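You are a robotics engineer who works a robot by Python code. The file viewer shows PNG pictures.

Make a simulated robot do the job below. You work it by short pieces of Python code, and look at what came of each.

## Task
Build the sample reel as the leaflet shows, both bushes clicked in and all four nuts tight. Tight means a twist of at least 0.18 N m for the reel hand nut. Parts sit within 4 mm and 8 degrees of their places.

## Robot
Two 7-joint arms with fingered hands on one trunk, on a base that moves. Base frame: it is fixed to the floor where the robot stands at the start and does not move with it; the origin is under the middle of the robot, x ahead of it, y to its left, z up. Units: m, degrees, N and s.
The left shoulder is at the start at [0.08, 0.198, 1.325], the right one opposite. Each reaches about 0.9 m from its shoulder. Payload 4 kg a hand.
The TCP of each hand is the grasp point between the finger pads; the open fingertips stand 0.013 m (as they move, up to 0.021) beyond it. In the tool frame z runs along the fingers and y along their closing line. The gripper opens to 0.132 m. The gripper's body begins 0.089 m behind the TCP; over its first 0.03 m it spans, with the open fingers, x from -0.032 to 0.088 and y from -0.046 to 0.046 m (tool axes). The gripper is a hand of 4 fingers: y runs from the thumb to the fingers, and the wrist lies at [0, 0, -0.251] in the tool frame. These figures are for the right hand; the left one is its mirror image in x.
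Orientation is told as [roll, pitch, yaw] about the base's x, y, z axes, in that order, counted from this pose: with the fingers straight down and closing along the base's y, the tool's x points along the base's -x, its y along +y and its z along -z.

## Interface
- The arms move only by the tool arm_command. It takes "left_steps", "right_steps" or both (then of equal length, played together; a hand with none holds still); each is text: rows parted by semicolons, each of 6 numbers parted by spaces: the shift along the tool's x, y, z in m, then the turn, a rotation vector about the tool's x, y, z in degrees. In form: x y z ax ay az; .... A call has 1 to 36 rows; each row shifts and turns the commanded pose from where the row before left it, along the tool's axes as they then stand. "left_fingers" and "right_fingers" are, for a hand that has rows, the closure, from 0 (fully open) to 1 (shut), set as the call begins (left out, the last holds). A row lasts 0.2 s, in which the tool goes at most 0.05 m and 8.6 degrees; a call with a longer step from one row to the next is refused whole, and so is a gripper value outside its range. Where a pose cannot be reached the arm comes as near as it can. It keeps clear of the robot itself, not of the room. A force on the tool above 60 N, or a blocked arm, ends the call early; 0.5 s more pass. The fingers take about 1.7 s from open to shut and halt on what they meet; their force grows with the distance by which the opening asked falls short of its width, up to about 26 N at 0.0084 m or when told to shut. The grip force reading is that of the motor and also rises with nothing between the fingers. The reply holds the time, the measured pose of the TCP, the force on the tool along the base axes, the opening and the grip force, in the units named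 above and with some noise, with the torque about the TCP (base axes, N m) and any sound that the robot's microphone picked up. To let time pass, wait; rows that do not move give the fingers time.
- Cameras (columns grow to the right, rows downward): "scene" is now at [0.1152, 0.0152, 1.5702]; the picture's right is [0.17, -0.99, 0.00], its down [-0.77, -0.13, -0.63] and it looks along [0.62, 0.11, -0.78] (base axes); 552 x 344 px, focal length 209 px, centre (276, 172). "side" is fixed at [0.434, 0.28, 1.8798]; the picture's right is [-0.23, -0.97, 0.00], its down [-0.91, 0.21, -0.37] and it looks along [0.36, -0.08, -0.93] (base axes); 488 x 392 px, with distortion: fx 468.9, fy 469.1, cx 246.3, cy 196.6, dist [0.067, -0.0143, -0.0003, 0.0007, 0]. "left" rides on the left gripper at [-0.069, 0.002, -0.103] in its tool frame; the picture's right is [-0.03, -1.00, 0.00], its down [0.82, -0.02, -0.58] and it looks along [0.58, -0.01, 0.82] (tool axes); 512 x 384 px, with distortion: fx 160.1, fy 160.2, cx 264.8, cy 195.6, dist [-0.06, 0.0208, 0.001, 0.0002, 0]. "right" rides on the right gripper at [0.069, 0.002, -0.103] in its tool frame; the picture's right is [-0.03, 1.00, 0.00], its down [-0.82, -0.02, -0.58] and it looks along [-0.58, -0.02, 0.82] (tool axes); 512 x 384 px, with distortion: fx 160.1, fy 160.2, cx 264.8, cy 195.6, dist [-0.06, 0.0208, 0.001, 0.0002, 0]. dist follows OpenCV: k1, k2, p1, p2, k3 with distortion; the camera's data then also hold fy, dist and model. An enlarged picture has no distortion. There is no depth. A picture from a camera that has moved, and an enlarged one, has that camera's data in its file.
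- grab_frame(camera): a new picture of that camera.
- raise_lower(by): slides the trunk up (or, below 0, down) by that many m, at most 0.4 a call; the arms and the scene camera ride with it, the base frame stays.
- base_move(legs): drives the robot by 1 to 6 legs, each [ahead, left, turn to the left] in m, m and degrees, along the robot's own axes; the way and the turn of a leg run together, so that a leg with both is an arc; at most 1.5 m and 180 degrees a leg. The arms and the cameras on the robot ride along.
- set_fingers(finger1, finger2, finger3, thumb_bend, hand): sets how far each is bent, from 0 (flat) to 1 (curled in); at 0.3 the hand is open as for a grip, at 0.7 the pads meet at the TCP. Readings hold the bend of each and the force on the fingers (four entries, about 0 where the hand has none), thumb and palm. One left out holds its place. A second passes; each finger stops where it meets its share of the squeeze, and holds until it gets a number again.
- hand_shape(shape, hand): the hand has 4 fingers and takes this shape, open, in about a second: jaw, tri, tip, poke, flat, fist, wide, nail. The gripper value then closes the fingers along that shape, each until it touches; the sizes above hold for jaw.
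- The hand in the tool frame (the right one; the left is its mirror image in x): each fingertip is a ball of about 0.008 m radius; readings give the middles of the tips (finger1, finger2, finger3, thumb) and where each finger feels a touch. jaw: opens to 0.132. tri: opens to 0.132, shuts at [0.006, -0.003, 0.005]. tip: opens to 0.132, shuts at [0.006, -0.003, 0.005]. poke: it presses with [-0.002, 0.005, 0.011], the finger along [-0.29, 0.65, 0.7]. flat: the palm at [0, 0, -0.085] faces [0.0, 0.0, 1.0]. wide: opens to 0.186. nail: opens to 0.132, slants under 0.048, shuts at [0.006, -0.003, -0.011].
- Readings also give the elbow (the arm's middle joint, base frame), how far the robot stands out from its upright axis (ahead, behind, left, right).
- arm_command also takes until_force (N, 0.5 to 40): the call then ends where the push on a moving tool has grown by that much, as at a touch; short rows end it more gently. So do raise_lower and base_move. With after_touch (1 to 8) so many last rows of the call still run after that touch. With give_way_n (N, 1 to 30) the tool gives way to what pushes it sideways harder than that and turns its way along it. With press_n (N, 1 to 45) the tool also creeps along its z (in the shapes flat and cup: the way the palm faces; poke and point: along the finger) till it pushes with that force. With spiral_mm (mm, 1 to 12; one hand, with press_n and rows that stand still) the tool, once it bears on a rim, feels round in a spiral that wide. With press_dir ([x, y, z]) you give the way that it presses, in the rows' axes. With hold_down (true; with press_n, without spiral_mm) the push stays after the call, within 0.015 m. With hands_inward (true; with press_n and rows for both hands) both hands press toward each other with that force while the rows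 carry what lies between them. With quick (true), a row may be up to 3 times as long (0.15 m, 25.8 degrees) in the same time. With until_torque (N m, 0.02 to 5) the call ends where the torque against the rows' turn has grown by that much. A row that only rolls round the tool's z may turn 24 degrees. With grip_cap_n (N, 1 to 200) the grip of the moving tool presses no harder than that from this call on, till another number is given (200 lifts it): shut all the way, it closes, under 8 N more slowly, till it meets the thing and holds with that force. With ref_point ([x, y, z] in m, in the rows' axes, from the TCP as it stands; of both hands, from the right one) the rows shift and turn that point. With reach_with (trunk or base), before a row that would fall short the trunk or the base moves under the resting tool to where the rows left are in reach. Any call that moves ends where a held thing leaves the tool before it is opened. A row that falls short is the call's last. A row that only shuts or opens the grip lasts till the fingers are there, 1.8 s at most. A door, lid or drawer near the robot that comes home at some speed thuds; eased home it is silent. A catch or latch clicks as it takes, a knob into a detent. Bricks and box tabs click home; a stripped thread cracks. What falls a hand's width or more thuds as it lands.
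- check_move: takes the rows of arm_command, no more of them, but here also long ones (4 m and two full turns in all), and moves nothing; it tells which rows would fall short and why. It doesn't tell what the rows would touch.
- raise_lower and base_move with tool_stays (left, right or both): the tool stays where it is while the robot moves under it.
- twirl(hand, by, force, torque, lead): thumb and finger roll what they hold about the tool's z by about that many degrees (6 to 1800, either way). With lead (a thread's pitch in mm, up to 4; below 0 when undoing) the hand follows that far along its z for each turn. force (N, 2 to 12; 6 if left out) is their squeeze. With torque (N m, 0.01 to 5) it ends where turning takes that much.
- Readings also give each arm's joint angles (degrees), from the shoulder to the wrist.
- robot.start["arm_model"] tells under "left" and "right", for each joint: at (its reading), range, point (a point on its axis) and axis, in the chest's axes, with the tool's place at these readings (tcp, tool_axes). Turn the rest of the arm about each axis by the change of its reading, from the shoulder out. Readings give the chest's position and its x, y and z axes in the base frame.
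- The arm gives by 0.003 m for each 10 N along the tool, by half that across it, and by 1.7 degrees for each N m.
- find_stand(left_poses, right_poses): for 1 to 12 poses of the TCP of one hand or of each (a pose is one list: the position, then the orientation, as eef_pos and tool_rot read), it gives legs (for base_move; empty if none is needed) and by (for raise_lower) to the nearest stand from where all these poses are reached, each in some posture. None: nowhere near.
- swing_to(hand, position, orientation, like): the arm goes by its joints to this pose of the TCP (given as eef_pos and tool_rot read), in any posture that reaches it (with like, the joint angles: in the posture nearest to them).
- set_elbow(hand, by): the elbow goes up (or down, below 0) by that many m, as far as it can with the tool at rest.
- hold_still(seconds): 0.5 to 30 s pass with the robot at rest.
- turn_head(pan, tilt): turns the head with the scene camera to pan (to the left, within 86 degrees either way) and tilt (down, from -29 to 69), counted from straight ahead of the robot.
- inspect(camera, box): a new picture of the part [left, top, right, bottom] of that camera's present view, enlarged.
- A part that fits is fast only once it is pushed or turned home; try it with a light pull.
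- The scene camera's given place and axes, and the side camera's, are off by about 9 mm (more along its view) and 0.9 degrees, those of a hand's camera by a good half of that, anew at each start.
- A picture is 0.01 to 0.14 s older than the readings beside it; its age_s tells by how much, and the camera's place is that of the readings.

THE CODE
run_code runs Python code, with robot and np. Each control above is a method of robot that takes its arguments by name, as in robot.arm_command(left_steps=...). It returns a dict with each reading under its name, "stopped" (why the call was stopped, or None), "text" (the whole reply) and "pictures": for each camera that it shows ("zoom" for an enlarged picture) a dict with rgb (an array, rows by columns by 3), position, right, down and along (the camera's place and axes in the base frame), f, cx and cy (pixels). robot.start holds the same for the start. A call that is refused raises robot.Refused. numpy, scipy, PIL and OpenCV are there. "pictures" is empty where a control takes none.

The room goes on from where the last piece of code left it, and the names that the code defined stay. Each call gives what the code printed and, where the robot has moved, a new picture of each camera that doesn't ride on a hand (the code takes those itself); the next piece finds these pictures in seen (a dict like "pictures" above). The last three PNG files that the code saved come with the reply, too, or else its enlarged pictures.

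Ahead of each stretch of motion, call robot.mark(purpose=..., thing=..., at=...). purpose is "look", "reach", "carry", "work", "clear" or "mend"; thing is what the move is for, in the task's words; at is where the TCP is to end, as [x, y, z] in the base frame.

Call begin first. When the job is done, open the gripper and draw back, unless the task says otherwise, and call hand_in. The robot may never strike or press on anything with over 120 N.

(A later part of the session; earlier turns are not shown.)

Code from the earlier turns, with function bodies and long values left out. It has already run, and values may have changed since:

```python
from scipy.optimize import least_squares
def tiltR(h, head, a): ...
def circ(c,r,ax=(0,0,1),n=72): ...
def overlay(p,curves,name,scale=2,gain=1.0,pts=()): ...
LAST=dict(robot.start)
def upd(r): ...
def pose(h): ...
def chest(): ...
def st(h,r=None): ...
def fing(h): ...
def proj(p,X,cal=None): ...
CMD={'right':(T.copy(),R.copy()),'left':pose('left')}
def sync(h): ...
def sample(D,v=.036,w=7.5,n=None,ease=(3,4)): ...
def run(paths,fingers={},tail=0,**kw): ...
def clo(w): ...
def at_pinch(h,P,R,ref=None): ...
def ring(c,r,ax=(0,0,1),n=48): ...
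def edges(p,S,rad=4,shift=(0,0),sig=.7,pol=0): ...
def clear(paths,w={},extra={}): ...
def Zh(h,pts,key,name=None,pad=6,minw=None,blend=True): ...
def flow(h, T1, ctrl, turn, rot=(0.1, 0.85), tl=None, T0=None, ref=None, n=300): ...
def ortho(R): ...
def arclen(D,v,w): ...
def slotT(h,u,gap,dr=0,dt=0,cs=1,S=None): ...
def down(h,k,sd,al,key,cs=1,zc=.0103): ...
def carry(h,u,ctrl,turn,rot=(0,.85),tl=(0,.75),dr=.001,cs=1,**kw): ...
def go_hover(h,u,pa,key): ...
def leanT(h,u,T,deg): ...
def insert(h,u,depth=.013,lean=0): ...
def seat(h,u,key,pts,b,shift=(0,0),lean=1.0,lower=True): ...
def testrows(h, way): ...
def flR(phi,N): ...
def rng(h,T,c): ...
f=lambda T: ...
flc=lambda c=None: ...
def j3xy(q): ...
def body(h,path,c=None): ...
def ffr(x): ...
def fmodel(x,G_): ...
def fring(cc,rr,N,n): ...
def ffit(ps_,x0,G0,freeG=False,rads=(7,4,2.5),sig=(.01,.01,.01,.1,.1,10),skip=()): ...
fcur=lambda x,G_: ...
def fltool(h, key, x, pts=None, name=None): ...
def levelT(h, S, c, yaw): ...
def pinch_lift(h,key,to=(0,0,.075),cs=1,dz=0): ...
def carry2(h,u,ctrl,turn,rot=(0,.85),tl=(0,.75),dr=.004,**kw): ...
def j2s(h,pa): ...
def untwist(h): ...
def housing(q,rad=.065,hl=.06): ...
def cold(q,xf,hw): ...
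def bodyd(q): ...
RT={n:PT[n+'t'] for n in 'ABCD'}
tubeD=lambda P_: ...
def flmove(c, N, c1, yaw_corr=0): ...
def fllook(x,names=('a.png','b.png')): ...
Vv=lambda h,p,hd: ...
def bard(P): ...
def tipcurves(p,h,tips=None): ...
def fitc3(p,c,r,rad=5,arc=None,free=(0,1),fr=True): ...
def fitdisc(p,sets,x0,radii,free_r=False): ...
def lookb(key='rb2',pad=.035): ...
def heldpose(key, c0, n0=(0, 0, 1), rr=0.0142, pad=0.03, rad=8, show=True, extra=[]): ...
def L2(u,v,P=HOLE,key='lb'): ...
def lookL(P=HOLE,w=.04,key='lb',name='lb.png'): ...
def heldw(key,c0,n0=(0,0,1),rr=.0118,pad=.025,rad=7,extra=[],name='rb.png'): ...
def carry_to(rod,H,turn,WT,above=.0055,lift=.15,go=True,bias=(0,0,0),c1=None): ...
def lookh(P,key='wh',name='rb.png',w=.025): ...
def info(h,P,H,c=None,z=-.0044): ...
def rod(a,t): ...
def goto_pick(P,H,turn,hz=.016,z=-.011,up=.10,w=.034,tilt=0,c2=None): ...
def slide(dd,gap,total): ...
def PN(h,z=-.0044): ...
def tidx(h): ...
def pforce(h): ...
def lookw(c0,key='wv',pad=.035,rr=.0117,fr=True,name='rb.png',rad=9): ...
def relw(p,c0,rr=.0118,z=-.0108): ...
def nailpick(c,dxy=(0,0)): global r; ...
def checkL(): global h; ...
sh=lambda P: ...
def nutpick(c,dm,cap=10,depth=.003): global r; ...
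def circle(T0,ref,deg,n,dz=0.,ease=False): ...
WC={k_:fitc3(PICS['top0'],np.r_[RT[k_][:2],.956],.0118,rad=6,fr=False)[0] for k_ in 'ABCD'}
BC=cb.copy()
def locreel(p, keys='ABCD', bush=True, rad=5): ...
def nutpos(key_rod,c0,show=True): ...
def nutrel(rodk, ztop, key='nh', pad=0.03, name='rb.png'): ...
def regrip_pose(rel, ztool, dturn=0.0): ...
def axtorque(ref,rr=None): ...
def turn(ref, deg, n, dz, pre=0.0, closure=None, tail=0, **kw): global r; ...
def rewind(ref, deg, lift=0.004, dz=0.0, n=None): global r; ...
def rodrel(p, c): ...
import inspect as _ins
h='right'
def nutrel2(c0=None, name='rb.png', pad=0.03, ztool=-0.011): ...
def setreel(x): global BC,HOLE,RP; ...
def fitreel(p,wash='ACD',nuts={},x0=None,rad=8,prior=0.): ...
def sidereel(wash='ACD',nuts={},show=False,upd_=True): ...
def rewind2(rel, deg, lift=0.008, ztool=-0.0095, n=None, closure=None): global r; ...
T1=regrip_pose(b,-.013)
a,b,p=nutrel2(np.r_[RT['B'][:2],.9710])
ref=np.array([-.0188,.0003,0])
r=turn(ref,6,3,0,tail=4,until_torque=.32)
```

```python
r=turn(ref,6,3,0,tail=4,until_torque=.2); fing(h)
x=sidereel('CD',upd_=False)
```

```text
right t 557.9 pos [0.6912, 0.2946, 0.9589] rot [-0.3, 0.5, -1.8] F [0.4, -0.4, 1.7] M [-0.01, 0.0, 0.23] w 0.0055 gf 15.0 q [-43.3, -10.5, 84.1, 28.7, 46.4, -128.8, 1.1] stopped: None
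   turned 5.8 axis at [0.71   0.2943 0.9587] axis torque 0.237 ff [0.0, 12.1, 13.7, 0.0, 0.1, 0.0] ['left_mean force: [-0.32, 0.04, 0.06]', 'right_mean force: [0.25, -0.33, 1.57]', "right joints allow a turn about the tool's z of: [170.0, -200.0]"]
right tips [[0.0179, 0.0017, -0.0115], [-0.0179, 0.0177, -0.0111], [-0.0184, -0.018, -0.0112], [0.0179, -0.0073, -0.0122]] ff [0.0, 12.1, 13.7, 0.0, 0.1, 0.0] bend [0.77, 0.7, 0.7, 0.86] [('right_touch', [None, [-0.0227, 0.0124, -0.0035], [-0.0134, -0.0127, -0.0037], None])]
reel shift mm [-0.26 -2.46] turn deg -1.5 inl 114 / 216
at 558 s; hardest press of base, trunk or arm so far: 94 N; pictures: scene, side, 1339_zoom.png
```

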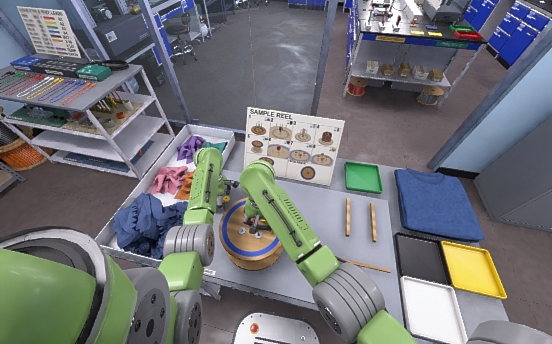

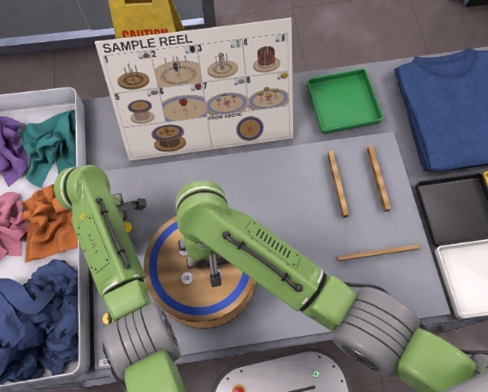

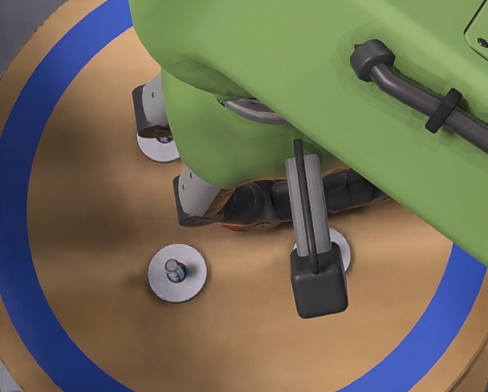

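```python
r=turn(ref,4,2,0,tail=4,until_torque=.15); fing(h)
x=sidereel('CD',upd_=False)
```

```text
right t 559.2 pos [0.6911, 0.2965, 0.9579] rot [-0.4, 0.2, -6.1] F [-0.1, -1.8, 2.7] M [0.03, -0.07, 0.22] w 0.0055 gf 14.9 q [-43.6, -10.4, 84.5, 28.0, 45.6, -128.0, 5.2] stopped: None
   turned 4.3 axis at [0.7098 0.2948 0.9578] axis torque 0.254 ff [0.0, 12.8, 14.7, 0.0, 0.0, 0.1] ['left_mean force: [-0.18, 0.21, 0.22]', 'right_mean force: [0.19, -1.2, 1.91]', "right joints allow a turn about the tool's z of: [170.0, -200.0]"]
right tips [[0.0179, 0.0017, -0.0115], [-0.0179, 0.0177, -0.0111], [-0.0184, -0.018, -0.0112], [0.0179, -0.0073, -0.0122]] ff [0.0, 12.8, 14.7, 0.0, 0.0, 0.1] bend [0.77, 0.7, 0.7, 0.86] [('right_touch', [None, [-0.0227, 0.0132, -0.0037], [-0.0144, -0.0135, -0.0034], None])]
reel shift mm [-0.24 -2.43] turn deg -1.46 inl 130 / 216
at 559 s; hardest press of base, trunk or arm so far: 94 N; pictures: scene, side, 1343_zoom.png
```

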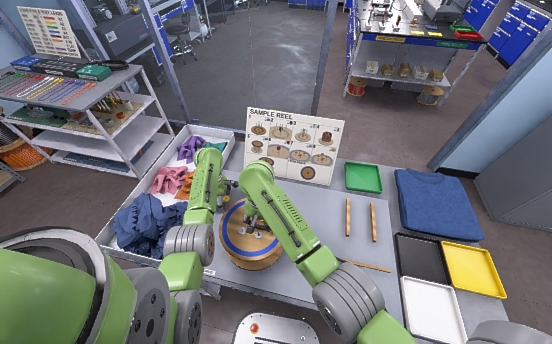

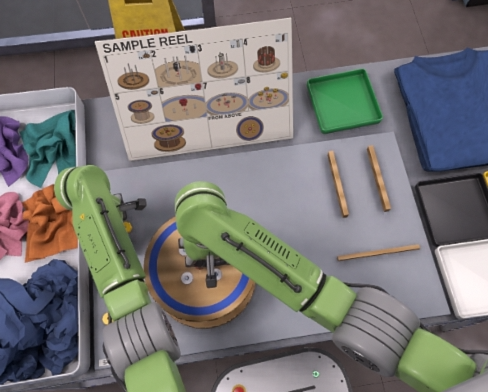

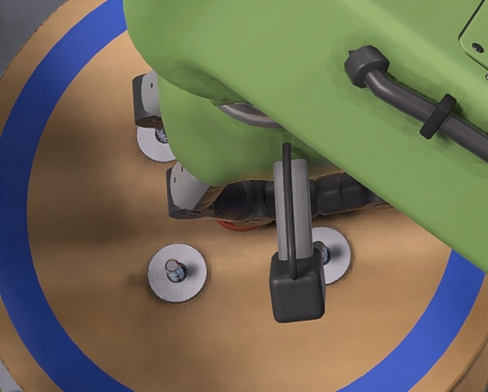

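```python
p0_,R_=CMD[h]
robot.mark(purpose='clear',thing='reel hand nut',at=list(p0_+[0,0,.007]))
r=run({h:[CMD[h]]*3+[(p0_+[0,0,z],R_) for z in (.002,.005,.007)]},{h:1.0},grip_cap_n=1); fing(h)
print(chest() if False else LAST['chest position'])
for P in [(0.70,-0.02,1.08),(0.72,-0.05,1.08),(0.68,-0.08,1.08)]:
    for H in (-180,-150,-120,-90): print(P,info(h,P,H))
```

```text
right t 560.7 pos [0.6917, 0.2972, 0.9644] rot [-0.4, 0.2, -6.5] F [-0.1, 0.2, 0.3] M [-0.01, 0.01, -0.02] w 0.0063 gf 1.3 q [-43.6, -10.5, 85.8, 27.4, 46.4, -129.1, 6.3] stopped: None
   err mm [ 0.2662  1.1732 -1.4774] deg [-0.111  -0.118  -0.4994] rows 5
TEXT: ["right joints allow a turn about the tool's z of: [170.0, -200.0]", 'hardest press of base, trunk or arm so far: 94 N', 'stops so far: 3']
right tips [[0.0182, 0.0028, -0.0114], [-0.0179, 0.0177, -0.0111], [-0.0184, -0.018, -0.0112], [0.0181, -0.0082, -0.0112]] ff [0.1, 0.6, 0.1, 0.0, 0.0, 0.0] bend [0.77, 0.7, 0.7, 0.61] [('right_touch', [None, [-0.0209, 0.013, -0.0053], None, None])]
[0.2886, 0.1889, 1.3598]
(0.7, -0.02, 1.08) --
(0.7, -0.02, 1.08) --
(0.7, -0.02, 1.08) --
(0.7, -0.02, 1.08) --
(0.72, -0.05, 1.08) --
(0.72, -0.05, 1.08) --
(0.72, -0.05, 1.08) --
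(0.72, -0.05, 1.08) --
(0.68, -0.08, 1.08) --
(0.68, -0.08, 1.08) --
(0.68, -0.08, 1.08) --
(0.68, -0.08, 1.08) --
at 561 s; hardest press of base, trunk or arm so far: 94 N; pictures: scene, side
```

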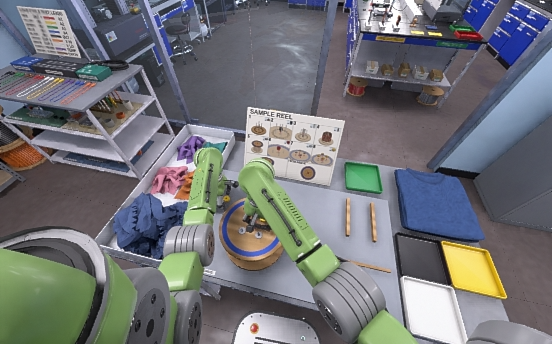

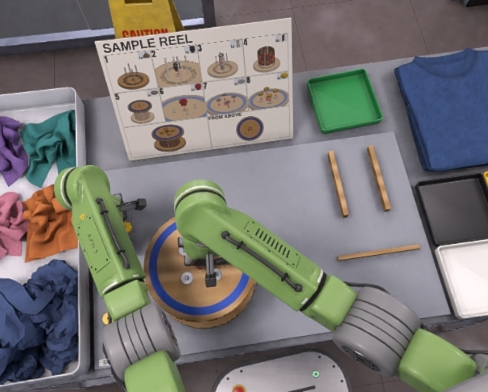

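```python
for P in [(0.78,0.04,1.01),(0.82,0.03,1.01),(0.85,0.0,1.01),(0.85,0.03,1.03),(0.88,0.03,1.03)]:
    for H in (-180,-150): print(P,info(h,P,H))
```

```text
(0.78, 0.04, 1.01) H-180 j1=-7 j2[-24,-16] j5[57,76] j6[-166,-144] j7[-26,-6] body[28,49]
(0.78, 0.04, 1.01) H-150 j1=-6 j2[-24,-16] j5[57,76] j6[-166,-144] j7[-57,-38] body[29,50]
(0.82, 0.03, 1.01) H-180 j1=-5 j2[-12,-3] j5[51,76] j6[-166,-136] j7[-34,-8] body[63,89]
(0.82, 0.03, 1.01) H-150 j1=-4 j2[-12,-4] j5[51,76] j6[-166,-136] j7[-65,-40] body[64,86]
(0.85, 0.0, 1.01) H-180 j1=-1 j2[-3,6] j5[46,76] j6[-166,-128] j7[-43,-12] body[93,119]
(0.85, 0.0, 1.01) H-150 j1=-0 j2[-3,8] j5[46,76] j6[-166,-128] j7[-74,-43] body[94,125]
(0.85, 0.03, 1.03) H-180 j1=-5 j2[-1,4] j5[49,76] j6[-166,-133] j7[-36,-9] body[94,111]
(0.85, 0.03, 1.03) H-150 j1=-4 j2[-1,4] j5[49,76] j6[-166,-133] j7[-67,-40] body[95,112]
(0.88, 0.03, 1.03) H-180 j1=-5 j2[9,15] j5[46,76] j6[-166,-128] j7[-40,-9] body[125,142]
(0.88, 0.03, 1.03) H-150 j1=-4 j2[9,16] j5[46,76] j6[-166,-128] j7[-71,-40] body[126,147]
at 561 s; hardest press of base, trunk or arm so far: 94 N; pictures: none, as the robot has not moved
```

```python
ref=PN(h,-.0044); cur=CMD[h][0]+CMD[h][1]@ref
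T1=at_pinch(h,(0.85,0.0,1.02),tiltR(h,-180,0),ref)
D=flow(h,T1,[cur+[0,0,.045],cur+[0.02,-.02,.055],np.array([.83,.12,1.02])],6,rot=(.3,.9),ref=ref)
path=sample(D,v=.04,w=8,ease=(4,3))
print(len(path),testrows(h,path)); body(h,path); clear({h:path},{h:.034})
print(np.round([T_[0]+T_[1]@ref for T_ in path],3))
```

```text
14 every row is in reach
right upper arm margin mm: likely [73. 73. 72. 69. 69. 64. 54. 57. 59. 66. 78. 90. 97. 97.] worst [72. 72. 71. 69. 66. 60. 54. 57. 59. 66. 78. 86. 92. 93.]
right wrist range [  48. -148.  -34.] [  61. -131.   12.] end [  -1.   -1.   80.   30.   55. -141.  -34.]
clear mm {('r', 'rods'): (9, 0, 15), ('r', 'top'): (-2, 0, 14), ('r', 'staves'): (2, 0, 21)} rows 13
[[0.709 0.294 0.97 ]
 [0.709 0.294 0.975]
 [0.711 0.292 0.988]
 [0.721 0.279 1.004]
 [0.738 0.253 1.014]
 [0.758 0.222 1.018]
 [0.776 0.19  1.02 ]
 [0.793 0.157 1.021]
 [0.809 0.123 1.021]
 [0.824 0.089 1.021]
 [0.836 0.054 1.02 ]
 [0.845 0.024 1.02 ]
 [0.849 0.006 1.02 ]
 [0.85  0.    1.02 ]]
at 563 s; hardest press of base, trunk or arm so far: 94 N; pictures: scene, side
```

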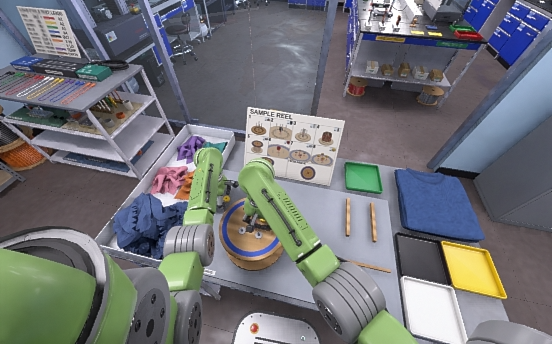

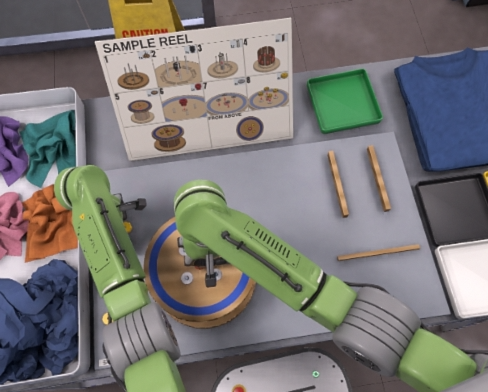

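```python
robot.mark(purpose='clear',thing='reel hand nut',at=list(path[-1][0]))
r=run({h:path},{h:clo(.036)},grip_cap_n=12)
x=sidereel('ACD',{'B':.9711},show=True)
h='left'
c0=np.array([0.833,0.485,0.8472])
p=Zh(h,np.array([c0+[a_*.035,b_*.035,dz] for a_ in(1,-1) for b_ in (1,-1) for dz in (0,.02)]),'wv')
def findnut(p,c0,span=.003,rad=9):
    best=None
    for dx in (-span,0,span):
        for dy in (-span,0,span):
            c,r_,k=fitc3(p,c0+[dx,dy,0],.01245,rad=rad,fr=False); c,r_,k=fitc3(p,c,.01245,rad=4,fr=False)
            if best is None or k>best[1]: best=(c,k)
    c,k=best; c3,r_,k3=fitc3(p,c,.01245,rad=4,free=(0,1,2),fr=False); T=p['T']
    a=T[1].T@(c-T[0]); b=T[1].T@(c3-T[0]); print('nut in tool',a,k,'by size',b,k3,'world',c,c3)
    overlay(p,[circ(c,.01245),circ(c,.0033)],'rb.png'); return a,b,c
a,b,c=findnut(p,c0)
```

```text
right t 566.2 pos [0.83, -0.0007, 1.0146] rot [0.0, 0.2, -0.5] F [-0.3, 0.2, 0.2] M [0.01, 0.02, 0.01] w 0.0351 gf 0.0 q [-1.4, -1.4, 78.6, 34.9, 59.4, -146.9, -29.0] stopped: None
   err mm [-2.  -0.7 -1. ] deg [ 0.0009  0.2    -0.5   ] rows 13
TEXT: ["right joints allow a turn about the tool's z of: [210.0, -150.0]", 'hardest press of base, trunk or arm so far: 94 N', 'stops so far: 3']
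reel shift mm [-0.43 -2.57] turn deg -1.52 inl 296 / 360
nut in tool [-0.0171  0.0025 -0.0066] 40 by size [-0.0164  0.0026 -0.0052] 58 world [0.8334 0.4856 0.8472] [0.8335 0.4863 0.8459]
at 566 s; hardest press of base, trunk or arm so far: 94 N; pictures: scene, side, sb.png, rb.png
```

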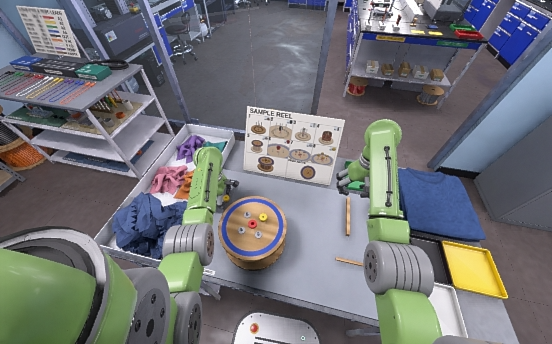

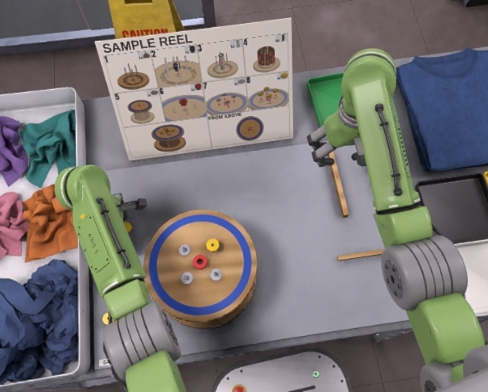

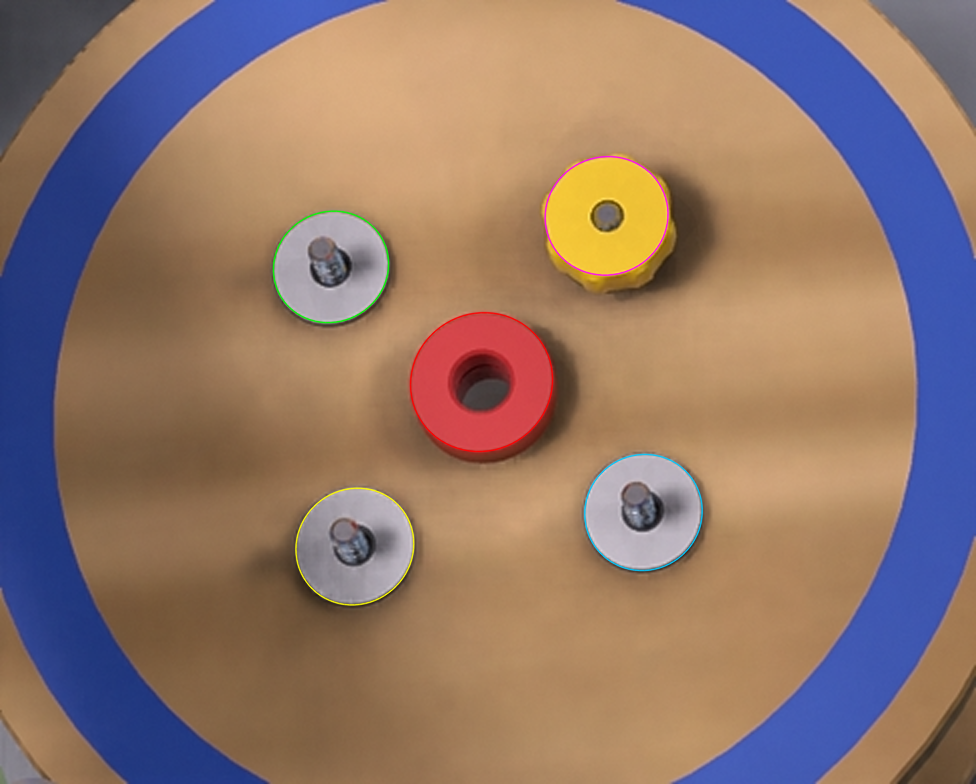

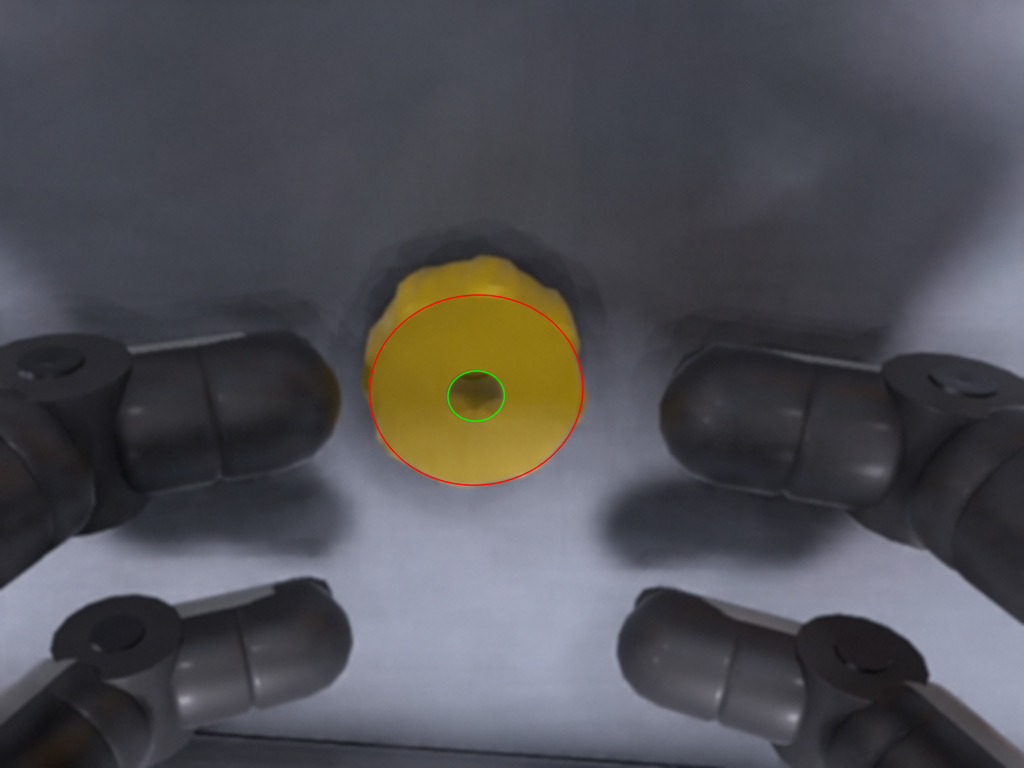

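```python
rel=(a+b)/2
T1=regrip_pose(rel,-.0138)
robot.mark(purpose='reach',thing='reel hand nut',at=list(T1[0]))
r=run({h:[CMD[h],((CMD[h][0]+T1[0])/2+np.r_[(T1[0]-CMD[h][0])[:2]/2,0],T1[1]),T1]})
def lookn(c0,span=.002):
    p=Zh(h,np.array([c0+[a_*.035,b_*.035,dz] for a_ in(1,-1) for b_ in (1,-1) for dz in (0,.02)]),'wv'); return findnut(p,np.array(c0),span)
a,b,c=lookn(c); fing(h)
```

```text
left t 567.1 pos [0.8339, 0.5039, 0.8332] rot [-0.1, 0.1, -90.3] F [-0.7, 0.0, 0.5] M [0.01, 0.01, 0.02] w 0.0363 gf 0.0 q [14.5, 5.3, 50.8, 33.6, 34.9, -109.0, 20.4] stopped: None
   err mm [0.1742 0.1943 0.8902] deg [-0.0005 -0.1    -0.0002] rows 2
TEXT: ["left joints allow a turn about the tool's z of: [200.0, -160.0]", 'hardest press of base, trunk or arm so far: 94 N', 'stops so far: 3']
nut in tool [-0.0193  0.0001 -0.0143] 32 by size [-0.0176 -0.0002 -0.012 ] 52 world [0.8339 0.4847 0.8472] [0.8337 0.4863 0.8449]
left tips [[-0.0181, 0.0269, -0.0099], [0.0182, 0.0262, -0.0105], [0.0182, -0.0257, -0.0114], [-0.0188, -0.0257, -0.0102]] ff [0.0, 0.0, 0.1, 0.0, 0.0, 0.0] bend [0.63, 0.63, 0.63, 0.49] [('left_touch', [[-0.0189, 0.0146, -0.0059], None, None, [-0.0155, -0.0128, -0.0036]])]
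at 567 s; hardest press of base, trunk or arm so far: 94 N; pictures: scene, side, rb.png
```

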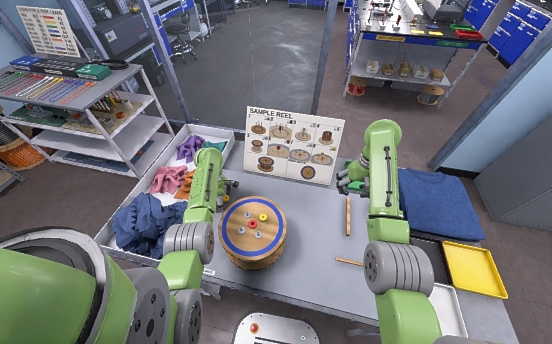

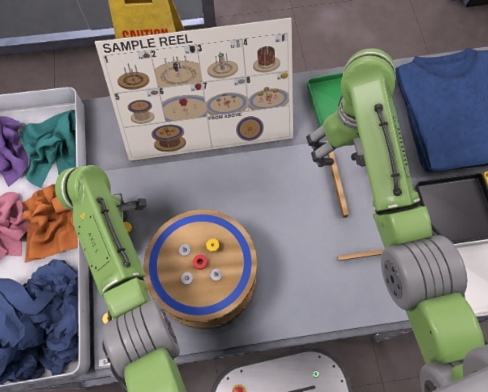

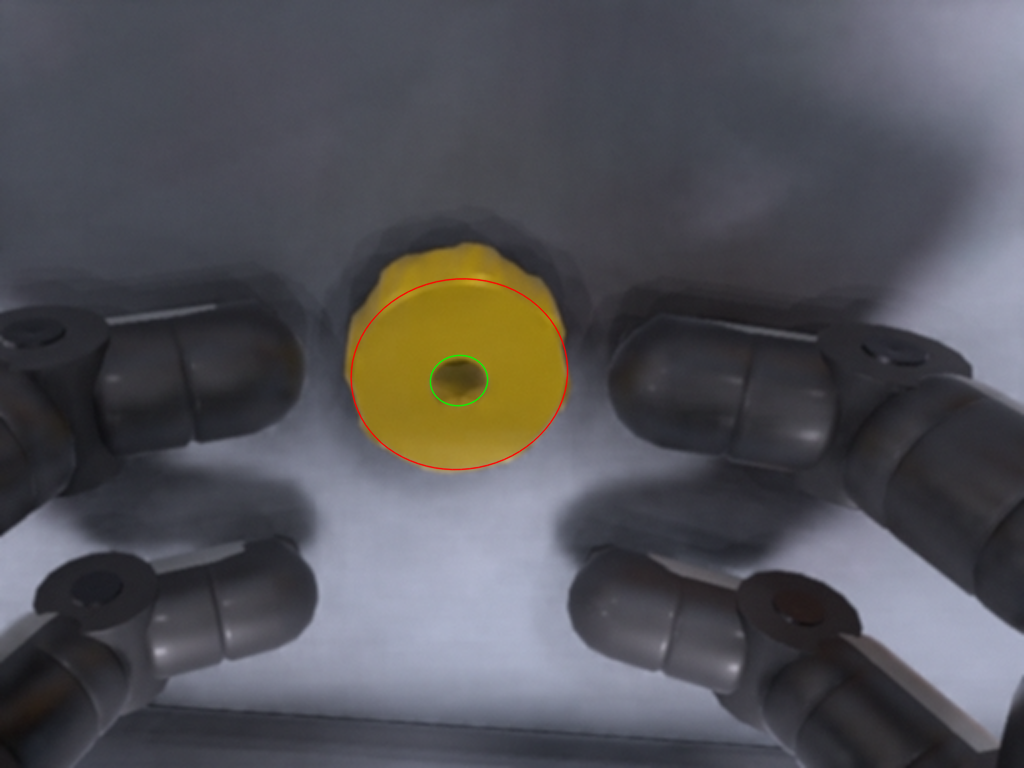

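```python
p0_,R_=CMD[h]
r=run({h:[CMD[h],(p0_+[0,-.0003,-.0014],R_)]},{h:1.0},tail=11,grip_cap_n=10); fing(h)
a,b,c=lookn(c)
if min(pforce(h))>3:
    robot.mark(purpose='carry',thing='reel hand nut',at=list(CMD[h][0]+[0,0,.03]))
    p0_,R_=CMD[h]
    r=run({h:[CMD[h]]+[(p0_+[0,0,z],R_) for z in (.004,.012,.020,.028)]}); fing(h)
    T=pose(h); p,c,n=heldw('wh',T[0]+T[1]@b,rr=.0124,name='rb1.png'); NT=p['T'][1].T@(c-p['T'][0])
```

```text
left t 569.6 pos [0.8335, 0.5035, 0.8328] rot [-0.1, 0.1, -90.3] F [0.2, -0.6, 0.7] M [-0.02, -0.02, -0.01] w 0.0088 gf 9.6 q [14.5, 5.4, 50.5, 33.5, 34.8, -108.7, 20.2] stopped: None
   err mm [-0.2258  0.0943  1.8902] deg [-0.0005 -0.1    -0.0002] rows 12
TEXT: ["left joints allow a turn about the tool's z of: [200.0, -160.0]", 'hardest press of base, trunk or arm so far: 94 N', 'stops so far: 3']
left tips [[-0.0183, 0.0172, -0.0108], [0.0176, 0.0064, -0.0105], [0.0182, -0.0063, -0.0104], [-0.0182, -0.0173, -0.0116]] ff [9.9, 0.0, 0.0, 0.0, 10.1, 0.0] bend [0.7, 0.75, 0.75, 0.54] [('left_touch', [[-0.0191, 0.0129, -0.0108], None, None, [-0.0186, -0.0123, -0.011]])]
nut in tool [-0.0176 -0.0003 -0.0149] 51 by size [-0.0176 -0.0004 -0.0148] 50 world [0.8335 0.486  0.8472] [0.8335 0.4861 0.8471]
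left t 570.7 pos [0.8322, 0.5037, 0.8603] rot [-0.1, 0.0, -90.4] F [-0.7, 0.2, -1.9] M [-0.02, -0.01, 0.03] w 0.0084 gf 10.2 q [14.5, 3.6, 55.5, 33.9, 37.3, -113.7, 22.8] stopped: None
   err mm [-1.5258  0.2943  1.3902] deg [-0.1006 -0.0994 -0.1001] rows 4
TEXT: ["left joints allow a turn about the tool's z of: [200.0, -150.0]", 'hardest press of base, trunk or arm so far: 94 N', 'stops so far: 3']
left tips [[-0.0183, 0.0172, -0.0108], [0.0176, 0.0064, -0.0105], [0.0182, -0.0063, -0.0104], [-0.0182, -0.018, -0.0105]] ff [9.8, 0.1, 0.1, 0.0, 9.9, 0.1] bend [0.7, 0.75, 0.75, 0.54] [('left_touch', [[-0.0194, 0.0132, -0.0106], None, None, [-0.0179, -0.0117, -0.0101]])]
top [0.8331 0.4861 0.8737] tilt deg [-1.6626  0.1658] inl 65 / 78 tool [-0.0175 -0.0004 -0.0141] [ 0.0035 -0.0318 -0.9995]
at 571 s; hardest press of base, trunk or arm so far: 94 N; pictures: scene, side, rb.png, rb1.png
```

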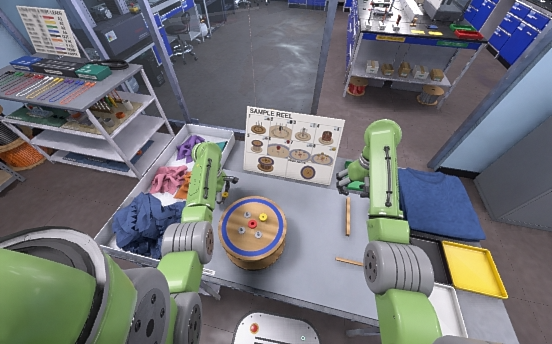

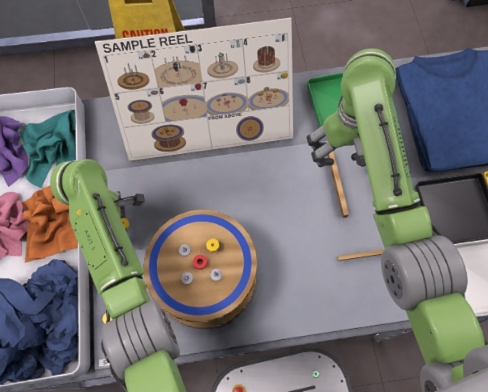

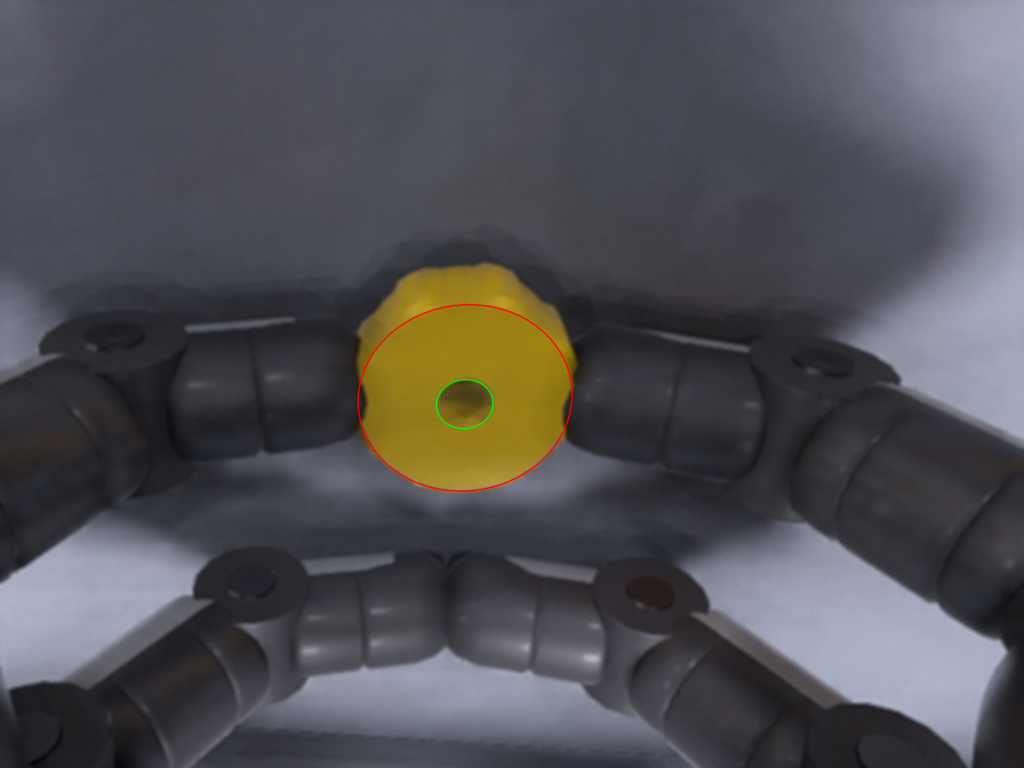

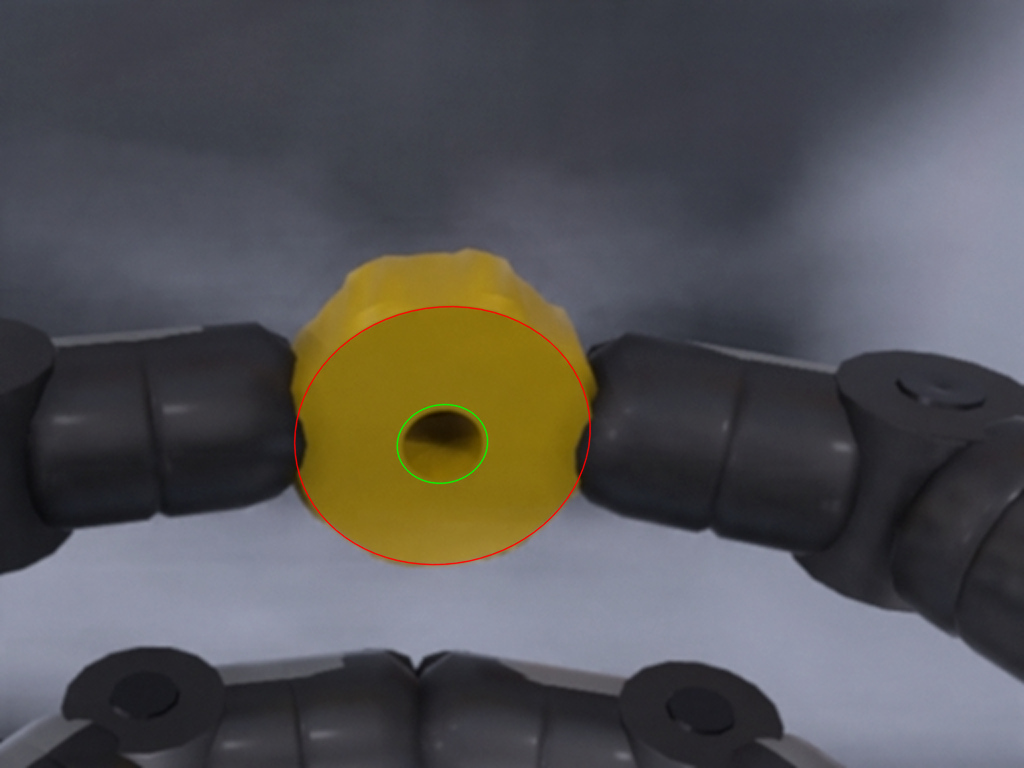

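```python
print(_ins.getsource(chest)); c_=chest(); print(c_)
n3=np.array([0.636,0.5438,.8472]); n4=np.array([0.5839,0.4948,.8472])
import copy
def shifted(dx,dy=0,dz=0):
    c=chest()
    return (np.array(c[0])+[dx,dy,dz],)+tuple(c[1:]) if isinstance(c,tuple) else np.array(c)+[dx,dy,dz]
for dx,dy in [(-.15,0),(-.18,0),(-.15,.05)]:
    c=shifted(dx,dy); print('shift',dx,dy)
    for k in 'DAC':
        for H in (30,-130,-280): print('  ',k,info(h,RT[k],H,c,z=-.011))
    for nm,P in (('n3',n3),('n4',n4)):
        for H in (-90,30): print('  ',nm,info(h,P,H,c,z=-.014))
```

```text
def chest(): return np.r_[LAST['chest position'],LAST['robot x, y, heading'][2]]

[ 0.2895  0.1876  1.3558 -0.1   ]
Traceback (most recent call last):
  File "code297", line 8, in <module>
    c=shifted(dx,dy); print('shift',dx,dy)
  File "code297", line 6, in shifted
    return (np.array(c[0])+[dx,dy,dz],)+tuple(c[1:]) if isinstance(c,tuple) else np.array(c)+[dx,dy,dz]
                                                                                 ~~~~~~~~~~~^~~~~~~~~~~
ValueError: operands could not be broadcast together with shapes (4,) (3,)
at 571 s; hardest press of base, trunk or arm so far: 94 N; pictures: none, as the robot has not moved
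```

```python
def shifted(dx,dy=0,dz=0): return chest()+[dx,dy,dz,0]
for dx,dy in [(-.15,0),(-.18,0)]:
    c=shifted(dx,dy); print('shift',dx,dy)
    for k in 'DAC':
        for H in (30,-130,-280): print('  ',k,info(h,RT[k],H,c,z=-.011))
        print('  ',k,'hi',info(h,RT[k]+[0,0,.04],30,c,z=-.014))
    for nm,P in (('n3',n3),('n4',n4)):
        for H in (-90,30): print('  ',nm,info(h,P,H,c,z=-.014))
for H in (30,0): print(info(h,RT['D']+[.17,0,.04],H,z=-.014))
```

```text
shift -0.15 0
   D H30 j1=-5 j2[-20,-3] j5[46,77] j6[-166,-128] j7[-178,180] body[42,89]
   D H-130 j1=-2 j2[-10,8] j5[41,77] j6[-166,-121] j7[3,38] body[71,123]
   D H-280 j1=-6 j2[-15,2] j5[43,77] j6[-166,-123] j7[-141,-108] body[54,102]
   D hi H30 j1=-5 j2[-16,-8] j5[53,77] j6[-166,-138] j7[-178,180] body[51,76]
   A H30 j1=-5 j2[2,21] j5[39,77] j6[-166,-116] j7[-178,180] body[103,158]
   A H-130 j1=-2 j2[9,39] j5[39,77] j6[-166,-116] j7[1,39] body[127,207]
   A H-280 j1=-6 j2[6,27] j5[39,77] j6[-166,-116] j7[-145,-108] body[115,173]
   A hi H30 j1=-5 j2[2,14] j5[43,77] j6[-166,-123] j7[-178,180] body[103,137]
   C H30 j1=-13 j2[-18,-1] j5[44,77] j6[-166,-125] j7[-178,180] body[41,87]
   C H-130 j1=-9 j2[-10,8] j5[41,77] j6[-166,-121] j7[10,46] body[64,116]
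   C H-280 j1=-13 j2[-14,4] j5[43,77] j6[-166,-123] j7[-134,-100] body[53,104]
   C hi H30 j1=-13 j2[-16,-6] j5[53,77] j6[-166,-138] j7[-175,-151] body[45,74]
   n3 H-90 j1=23 j2[-6,27] j5[29,47] j6[-130,-95] j7[6,24] body[74,155]
   n3 H30 j1=21 j2[-14,18] j5[29,49] j6[-133,-95] j7[128,148] body[60,135]
   n4 H-90 j1=19 j2[-27,15] j5[29,53] j6[-138,-95] j7[9,33] body[30,128]
   n4 H30 j1=16 j2[-34,14] j5[31,53] j6[-138,-99] j7[134,157] body[17,126]
shift -0.18 0
   D H30 j1=-4 j2[-9,8] j5[41,77] j6[-166,-121] j7[-178,180] body[72,120]
   D H-130 j1=-1 j2[0,21] j5[39,77] j6[-166,-116] j7[0,38] body[101,162]
   D H-280 j1=-5 j2[-4,14] j5[39,77] j6[-166,-116] j7[-146,-108] body[85,137]
   D hi H30 j1=-4 j2[-8,2] j5[47,77] j6[-166,-130] j7[-178,180] body[77,103]
   A H30 j1=-5 j2[10,38] j5[39,71] j6[-160,-116] j7[-178,180] body[129,200]
   A H-130 j1=-2 j2[20,48] j5[38,63] j6[-151,-114] j7[-0,25] body[157,226]
   A H-280 j1=-5 j2[16,48] j5[39,67] j6[-155,-116] j7[-146,-118] body[145,222]
   A hi H30 j1=-5 j2[12,26] j5[43,77] j6[-166,-123] j7[-178,180] body[133,171]
   C H30 j1=-12 j2[-8,10] j5[40,77] j6[-166,-118] j7[-179,179] body[71,122]
   C H-130 j1=-8 j2[0,18] j5[39,77] j6[-166,-116] j7[7,45] body[95,146]
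   C H-280 j1=-12 j2[-3,14] j5[39,77] j6[-166,-116] j7[-139,-101] body[83,130]
   C hi H30 j1=-12 j2[-6,3] j5[47,77] j6[-166,-130] j7[-179,179] body[75,101]
   n3 H-90 j1=22 j2[4,34] j5[29,44] j6[-125,-95] j7[7,22] body[99,174]
   n3 H30 j1=19 j2[-4,30] j5[29,46] j6[-128,-95] j7[130,146] body[79,166]
   n4 H-90 j1=18 j2[-18,20] j5[28,51] j6[-136,-93] j7[10,33] body[52,141]
   n4 H30 j1=15 j2[-26,14] j5[29,51] j6[-136,-95] j7[134,156] body[35,128]
H30 j1=-5 j2[-10,-1] j5[49,77] j6[-166,-133] j7[-178,180] body[68,94]
H0 j1=-3 j2[-12,-3] j5[49,77] j6[-166,-133] j7[142,170] body[65,91]
at 571 s; hardest press of base, trunk or arm so far: 94 N; pictures: none, as the robot has not moved
```

```python
NT=np.array([-.0176,-.0004,-.0143])
top=RT['D']+[.18,0,.036]; T1=at_pinch(h,top,tiltR(h,3,0),NT); cur=CMD[h][0]+CMD[h][1]@NT
D=flow(h,T1,[cur+[0.003,0,.09],cur+[0.005,-.03,.135]],93,rot=(.15,.95),ref=NT)
path=sample(D,v=.04,w=8,ease=(2,3))
print(len(path),testrows(h,path)); body(h,path); clear({h:path},{h:.02})
print(np.round([T_[0]+T_[1]@NT for T_ in path],3))
```

```text
17 every row is in reach
left upper arm margin mm: likely [107. 102. 103.  99.  94.  91.  92.  90.  86.  82.  80.  80.  76.  81.  77.  74.  73.] worst [102.  98.  98.  94.  90.  91.  90.  86.  81.  82.  80.  80.  76.  76.  77.  74.  73.]
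left wrist range [  36. -148.   22.] [  60. -112.  154.] end [  -3.   -6.   76.   41.   57. -144.  154.]
clear mm {('l', 'board'): (13, 0, 14), ('l', 'bin'): (39, 0, 3), ('l', 'top'): (26, 13, 7)} rows 16
[[0.833 0.486 0.873]
 [0.834 0.486 0.883]
 [0.835 0.484 0.911]
 [0.835 0.479 0.934]
 [0.836 0.475 0.947]
 [0.836 0.47  0.958]
 [0.836 0.465 0.967]
 [0.837 0.459 0.974]
 [0.837 0.452 0.981]
 [0.837 0.445 0.986]
 [0.837 0.437 0.992]
 [0.837 0.427 0.996]
 [0.837 0.416 1.001]
 [0.837 0.401 1.004]
 [0.837 0.382 1.007]
 [0.837 0.363 1.008]
 [0.837 0.357 1.008]]
at 571 s; hardest press of base, trunk or arm so far: 94 N; pictures: scene, side
```

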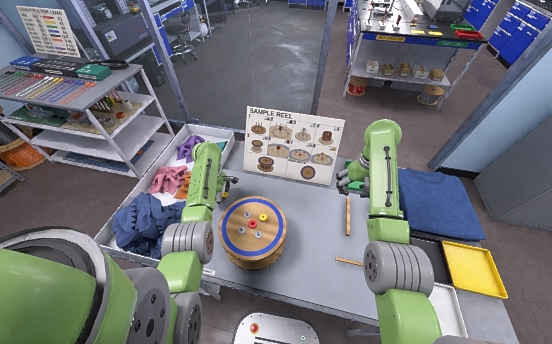

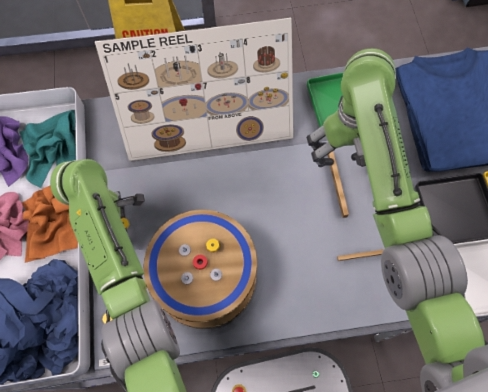

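```python
robot.mark(purpose='carry',thing='reel hand nut',at=list(path[-1][0]))
r=run({h:path}); fing(h)
T=pose(h); cur=T[0]+T[1]@NT; print('nut top',cur)
if not r['stopped'] and min(pforce(h))>5 and cur[2]>1.002:
    d=RT['D']-cur
    robot.mark(purpose='carry',thing='reel hand nut',at=list(T[0]+[d[0],0,0]))
    r=upd(robot.base_move(legs=[[float(d[0]),0,0]])); print(r['stopped'],r['robot x, y, heading'],r['chest position'])
    sync('left'); sync('right'); st('left'); st('right'); fing(h)
    T=pose(h); cur=T[0]+T[1]@NT; print('nut top - rod',cur-RT['D'])
```

```text
left t 574.4 pos [0.8183, 0.3572, 0.9935] rot [0.0, -0.1, 2.9] F [-0.1, -0.2, -0.1] M [-0.01, 0.04, -0.02] w 0.0086 gf 9.9 q [-3.3, -9.2, 95.2, 16.1, 45.2, -127.2, 141.6] stopped: None
   err mm [-1.0316  0.6499 -0.2   ] deg [ 0.0051 -0.0999 -0.1   ] rows 16
TEXT: ["left joints allow a turn about the tool's z of: [340.0, -30.0]", 'hardest press of base, trunk or arm so far: 94 N', 'stops so far: 3']
left tips [[-0.0183, 0.0172, -0.0108], [0.0176, 0.0064, -0.0105], [0.0182, -0.0063, -0.0104], [-0.0183, -0.0171, -0.0109]] ff [10.6, 0.1, 0.0, 0.0, 10.6, 0.0] bend [0.7, 0.75, 0.75, 0.54] [('left_touch', [[-0.0197, 0.0131, -0.0111], None, None, [-0.0178, -0.012, -0.0114]])]
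nut top [0.8359 0.3577 1.0078]
None [0.1119, 0.1855, -0.0] [0.1091, 0.1879, 1.3597]
left t 576.4 pos [0.6385, 0.3567, 0.9948] rot [-0.1, -0.2, 2.7] F [0.8, 0.6, 0.5] M [0.01, 0.0, 0.0] w 0.0086 gf 10.0 q [-3.3, -9.3, 95.3, 16.1, 45.3, -127.3, 141.6] stopped: None
right t 576.4 pos [0.6505, -0.0004, 1.0152] rot [0.1, 0.1, -0.5] F [0.1, -0.6, 0.2] M [0.01, 0.05, 0.0] w 0.0351 gf 0.1 q [-1.4, -2.0, 79.3, 34.0, 57.9, -145.1, -30.4] stopped: None
left tips [[-0.0183, 0.0172, -0.0108], [0.0176, 0.0064, -0.0105], [0.0182, -0.0063, -0.0104], [-0.0183, -0.0171, -0.0109]] ff [10.6, 0.1, 0.0, 0.0, 10.6, 0.0] bend [0.7, 0.75, 0.75, 0.54] [('left_touch', [[-0.019, 0.0129, -0.0104], None, None, [-0.0177, -0.012, -0.0115]])]
nut top - rod [-0.0009  0.0001  0.0372]
at 576 s; hardest press of base, trunk or arm so far: 94 N; pictures: scene, side
```

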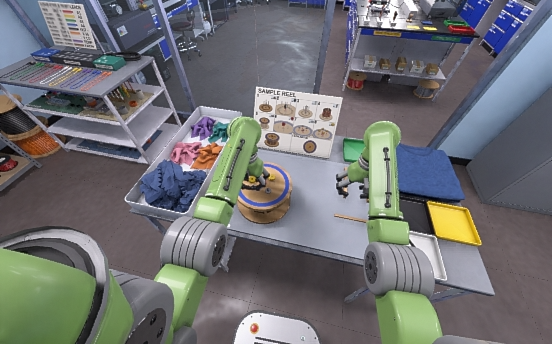

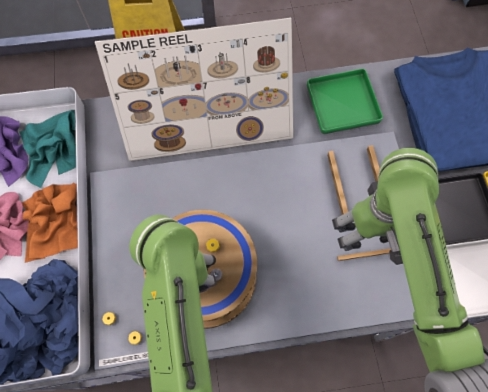

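```python
SEATED={'B':.9711}
def fitreel3(p,wash,nuts,x0=None,rad=9,zw=300):
    # shift (3-D) of the reel in this picture
    x=np.zeros(3) if x0 is None else np.array(x0,float); items=[(WC[k_],.0118) for k_ in wash]+[(BC,.0143)]+[(np.r_[RT[k][:2],z],.01245) for k,z in nuts.items()]
    for it in range(7):
        E=[]
        for c0,r0 in items:
            S=ring(c0+x,r0,(0,0,1),72); e,nn,ok,gm=edges(p,S,rad if it<2 else 2.5); E.append((S[ok,0]-x,e[ok],nn[ok]))
        X,e,nn=[np.vstack(a_) for a_ in zip(*E)]
        s=least_squares(lambda y:np.r_[((proj(p,X+y)-e)*nn).sum(1),y[2]*zw],x,loss='cauchy',f_scale=.7 if it<2 else .4,x_scale=1e-3); x=s.x
    return x,int((np.abs(s.fun)<.6).sum()),items
def handalign(k,wash):
    global NT
    T=pose(h); c0=T[0]+T[1]@NT
    p=Zh(h,np.array([c0+[a_*.02,b_*.02,0] for a_ in(1,-1) for b_ in (1,-1)]+[BC+[a_*.05,b_*.05,0] for a_ in(1,-1) for b_ in (1,-1)]),'nh')
    best=max((fitreel3(p,wash,SEATED,x0=[dx,dy,0]) for dx in (-.003,0,.003) for dy in (-.003,0,.003)),key=lambda t:t[1]); x,kk,items=best
    c,_,k1=fitc3(p,c0,.01245,rad=5,free=(0,1,2),fr=False); T=p['T']
    print('reel shift',np.round(x*1e3,2),kk,'| nut in tool',T[1].T@(c-T[0]),k1,'| nut-rod (fit)',np.round((c-RT[k]-x)*1e3,2),'(NT)',np.round((T[0]+T[1]@NT-RT[k]-x)*1e3,2))
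    overlay(p,[circ(c,.01245)]+[circ(c_+x,r_) for c_,r_ in items]+[circ(RT[k_]+x,.0025) for k_ in wash],'rb.png')
    return T[0]+T[1]@NT-RT[k]-x,x
e,x=handalign('D','ACD')
```

```text
reel shift [-1.37 -0.84  0.31] 197 | nut in tool [-0.0175  0.     -0.0139] 44 | nut-rod (fit) [ 0.48  1.28 36.14] (NT) [ 0.64  0.86 36.54]
at 576 s; hardest press of base, trunk or arm so far: 94 N; pictures: rb.png
```

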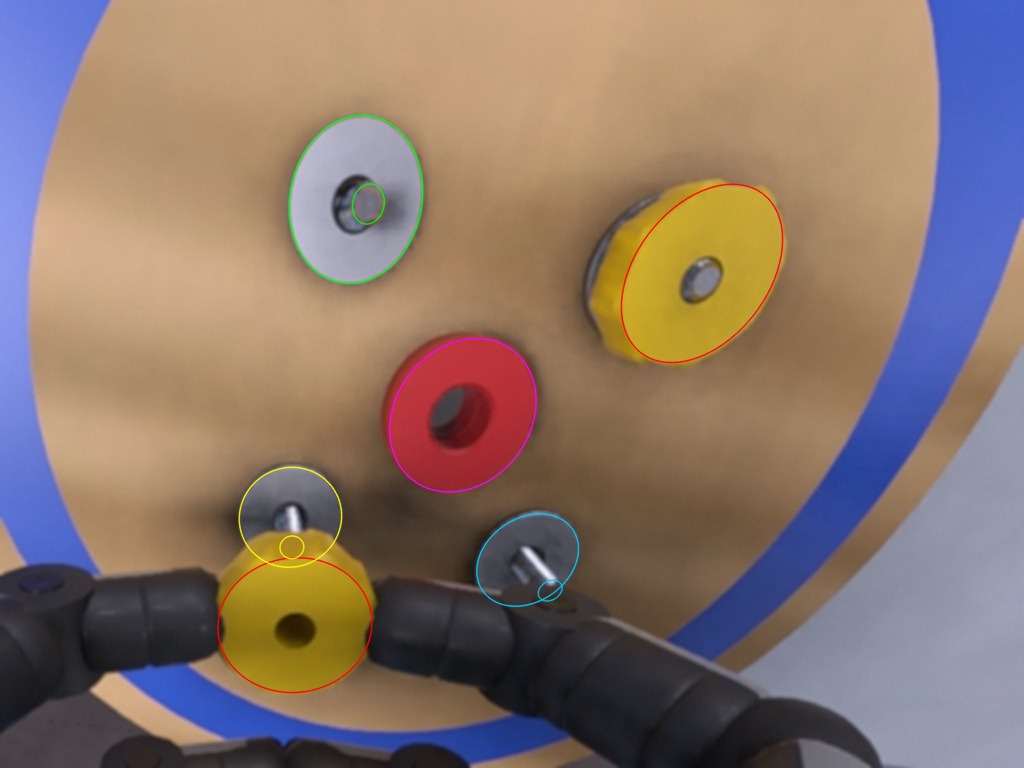

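```python
p0_,R_=CMD[h]; d=-e+[0,-.0002,.0185]
robot.mark(purpose='carry',thing='reel hand nut',at=list(p0_+d))
r=run({h:[CMD[h]]+[(p0_+d*[1,1,t],R_) for t in (.35,.75,1)]})
e,x=handalign('D','AC')
```

```text
left t 577.5 pos [0.6402, 0.3562, 0.9754] rot [-0.1, -0.2, 2.8] F [0.0, 0.5, 0.2] M [-0.01, 0.04, 0.01] w 0.0085 gf 10.0 q [-3.5, -10.2, 93.3, 17.2, 43.6, -124.5, 140.1] stopped: None
   err mm [ 2.3384  0.5639 -1.3614] deg [-0.   0.   0.1] rows 3
TEXT: ["left joints allow a turn about the tool's z of: [340.0, -30.0]", 'hardest press of base, trunk or arm so far: 94 N', 'stops so far: 3']
reel shift [-1.52  0.01  0.84] 161 | nut in tool [-0.0183  0.0006 -0.0159] 45 | nut-rod (fit) [ 2.21  0.46 19.15] (NT) [ 1.54 -0.55 17.6 ]
at 577 s; hardest press of base, trunk or arm so far: 94 N; pictures: scene, side, rb.png
```

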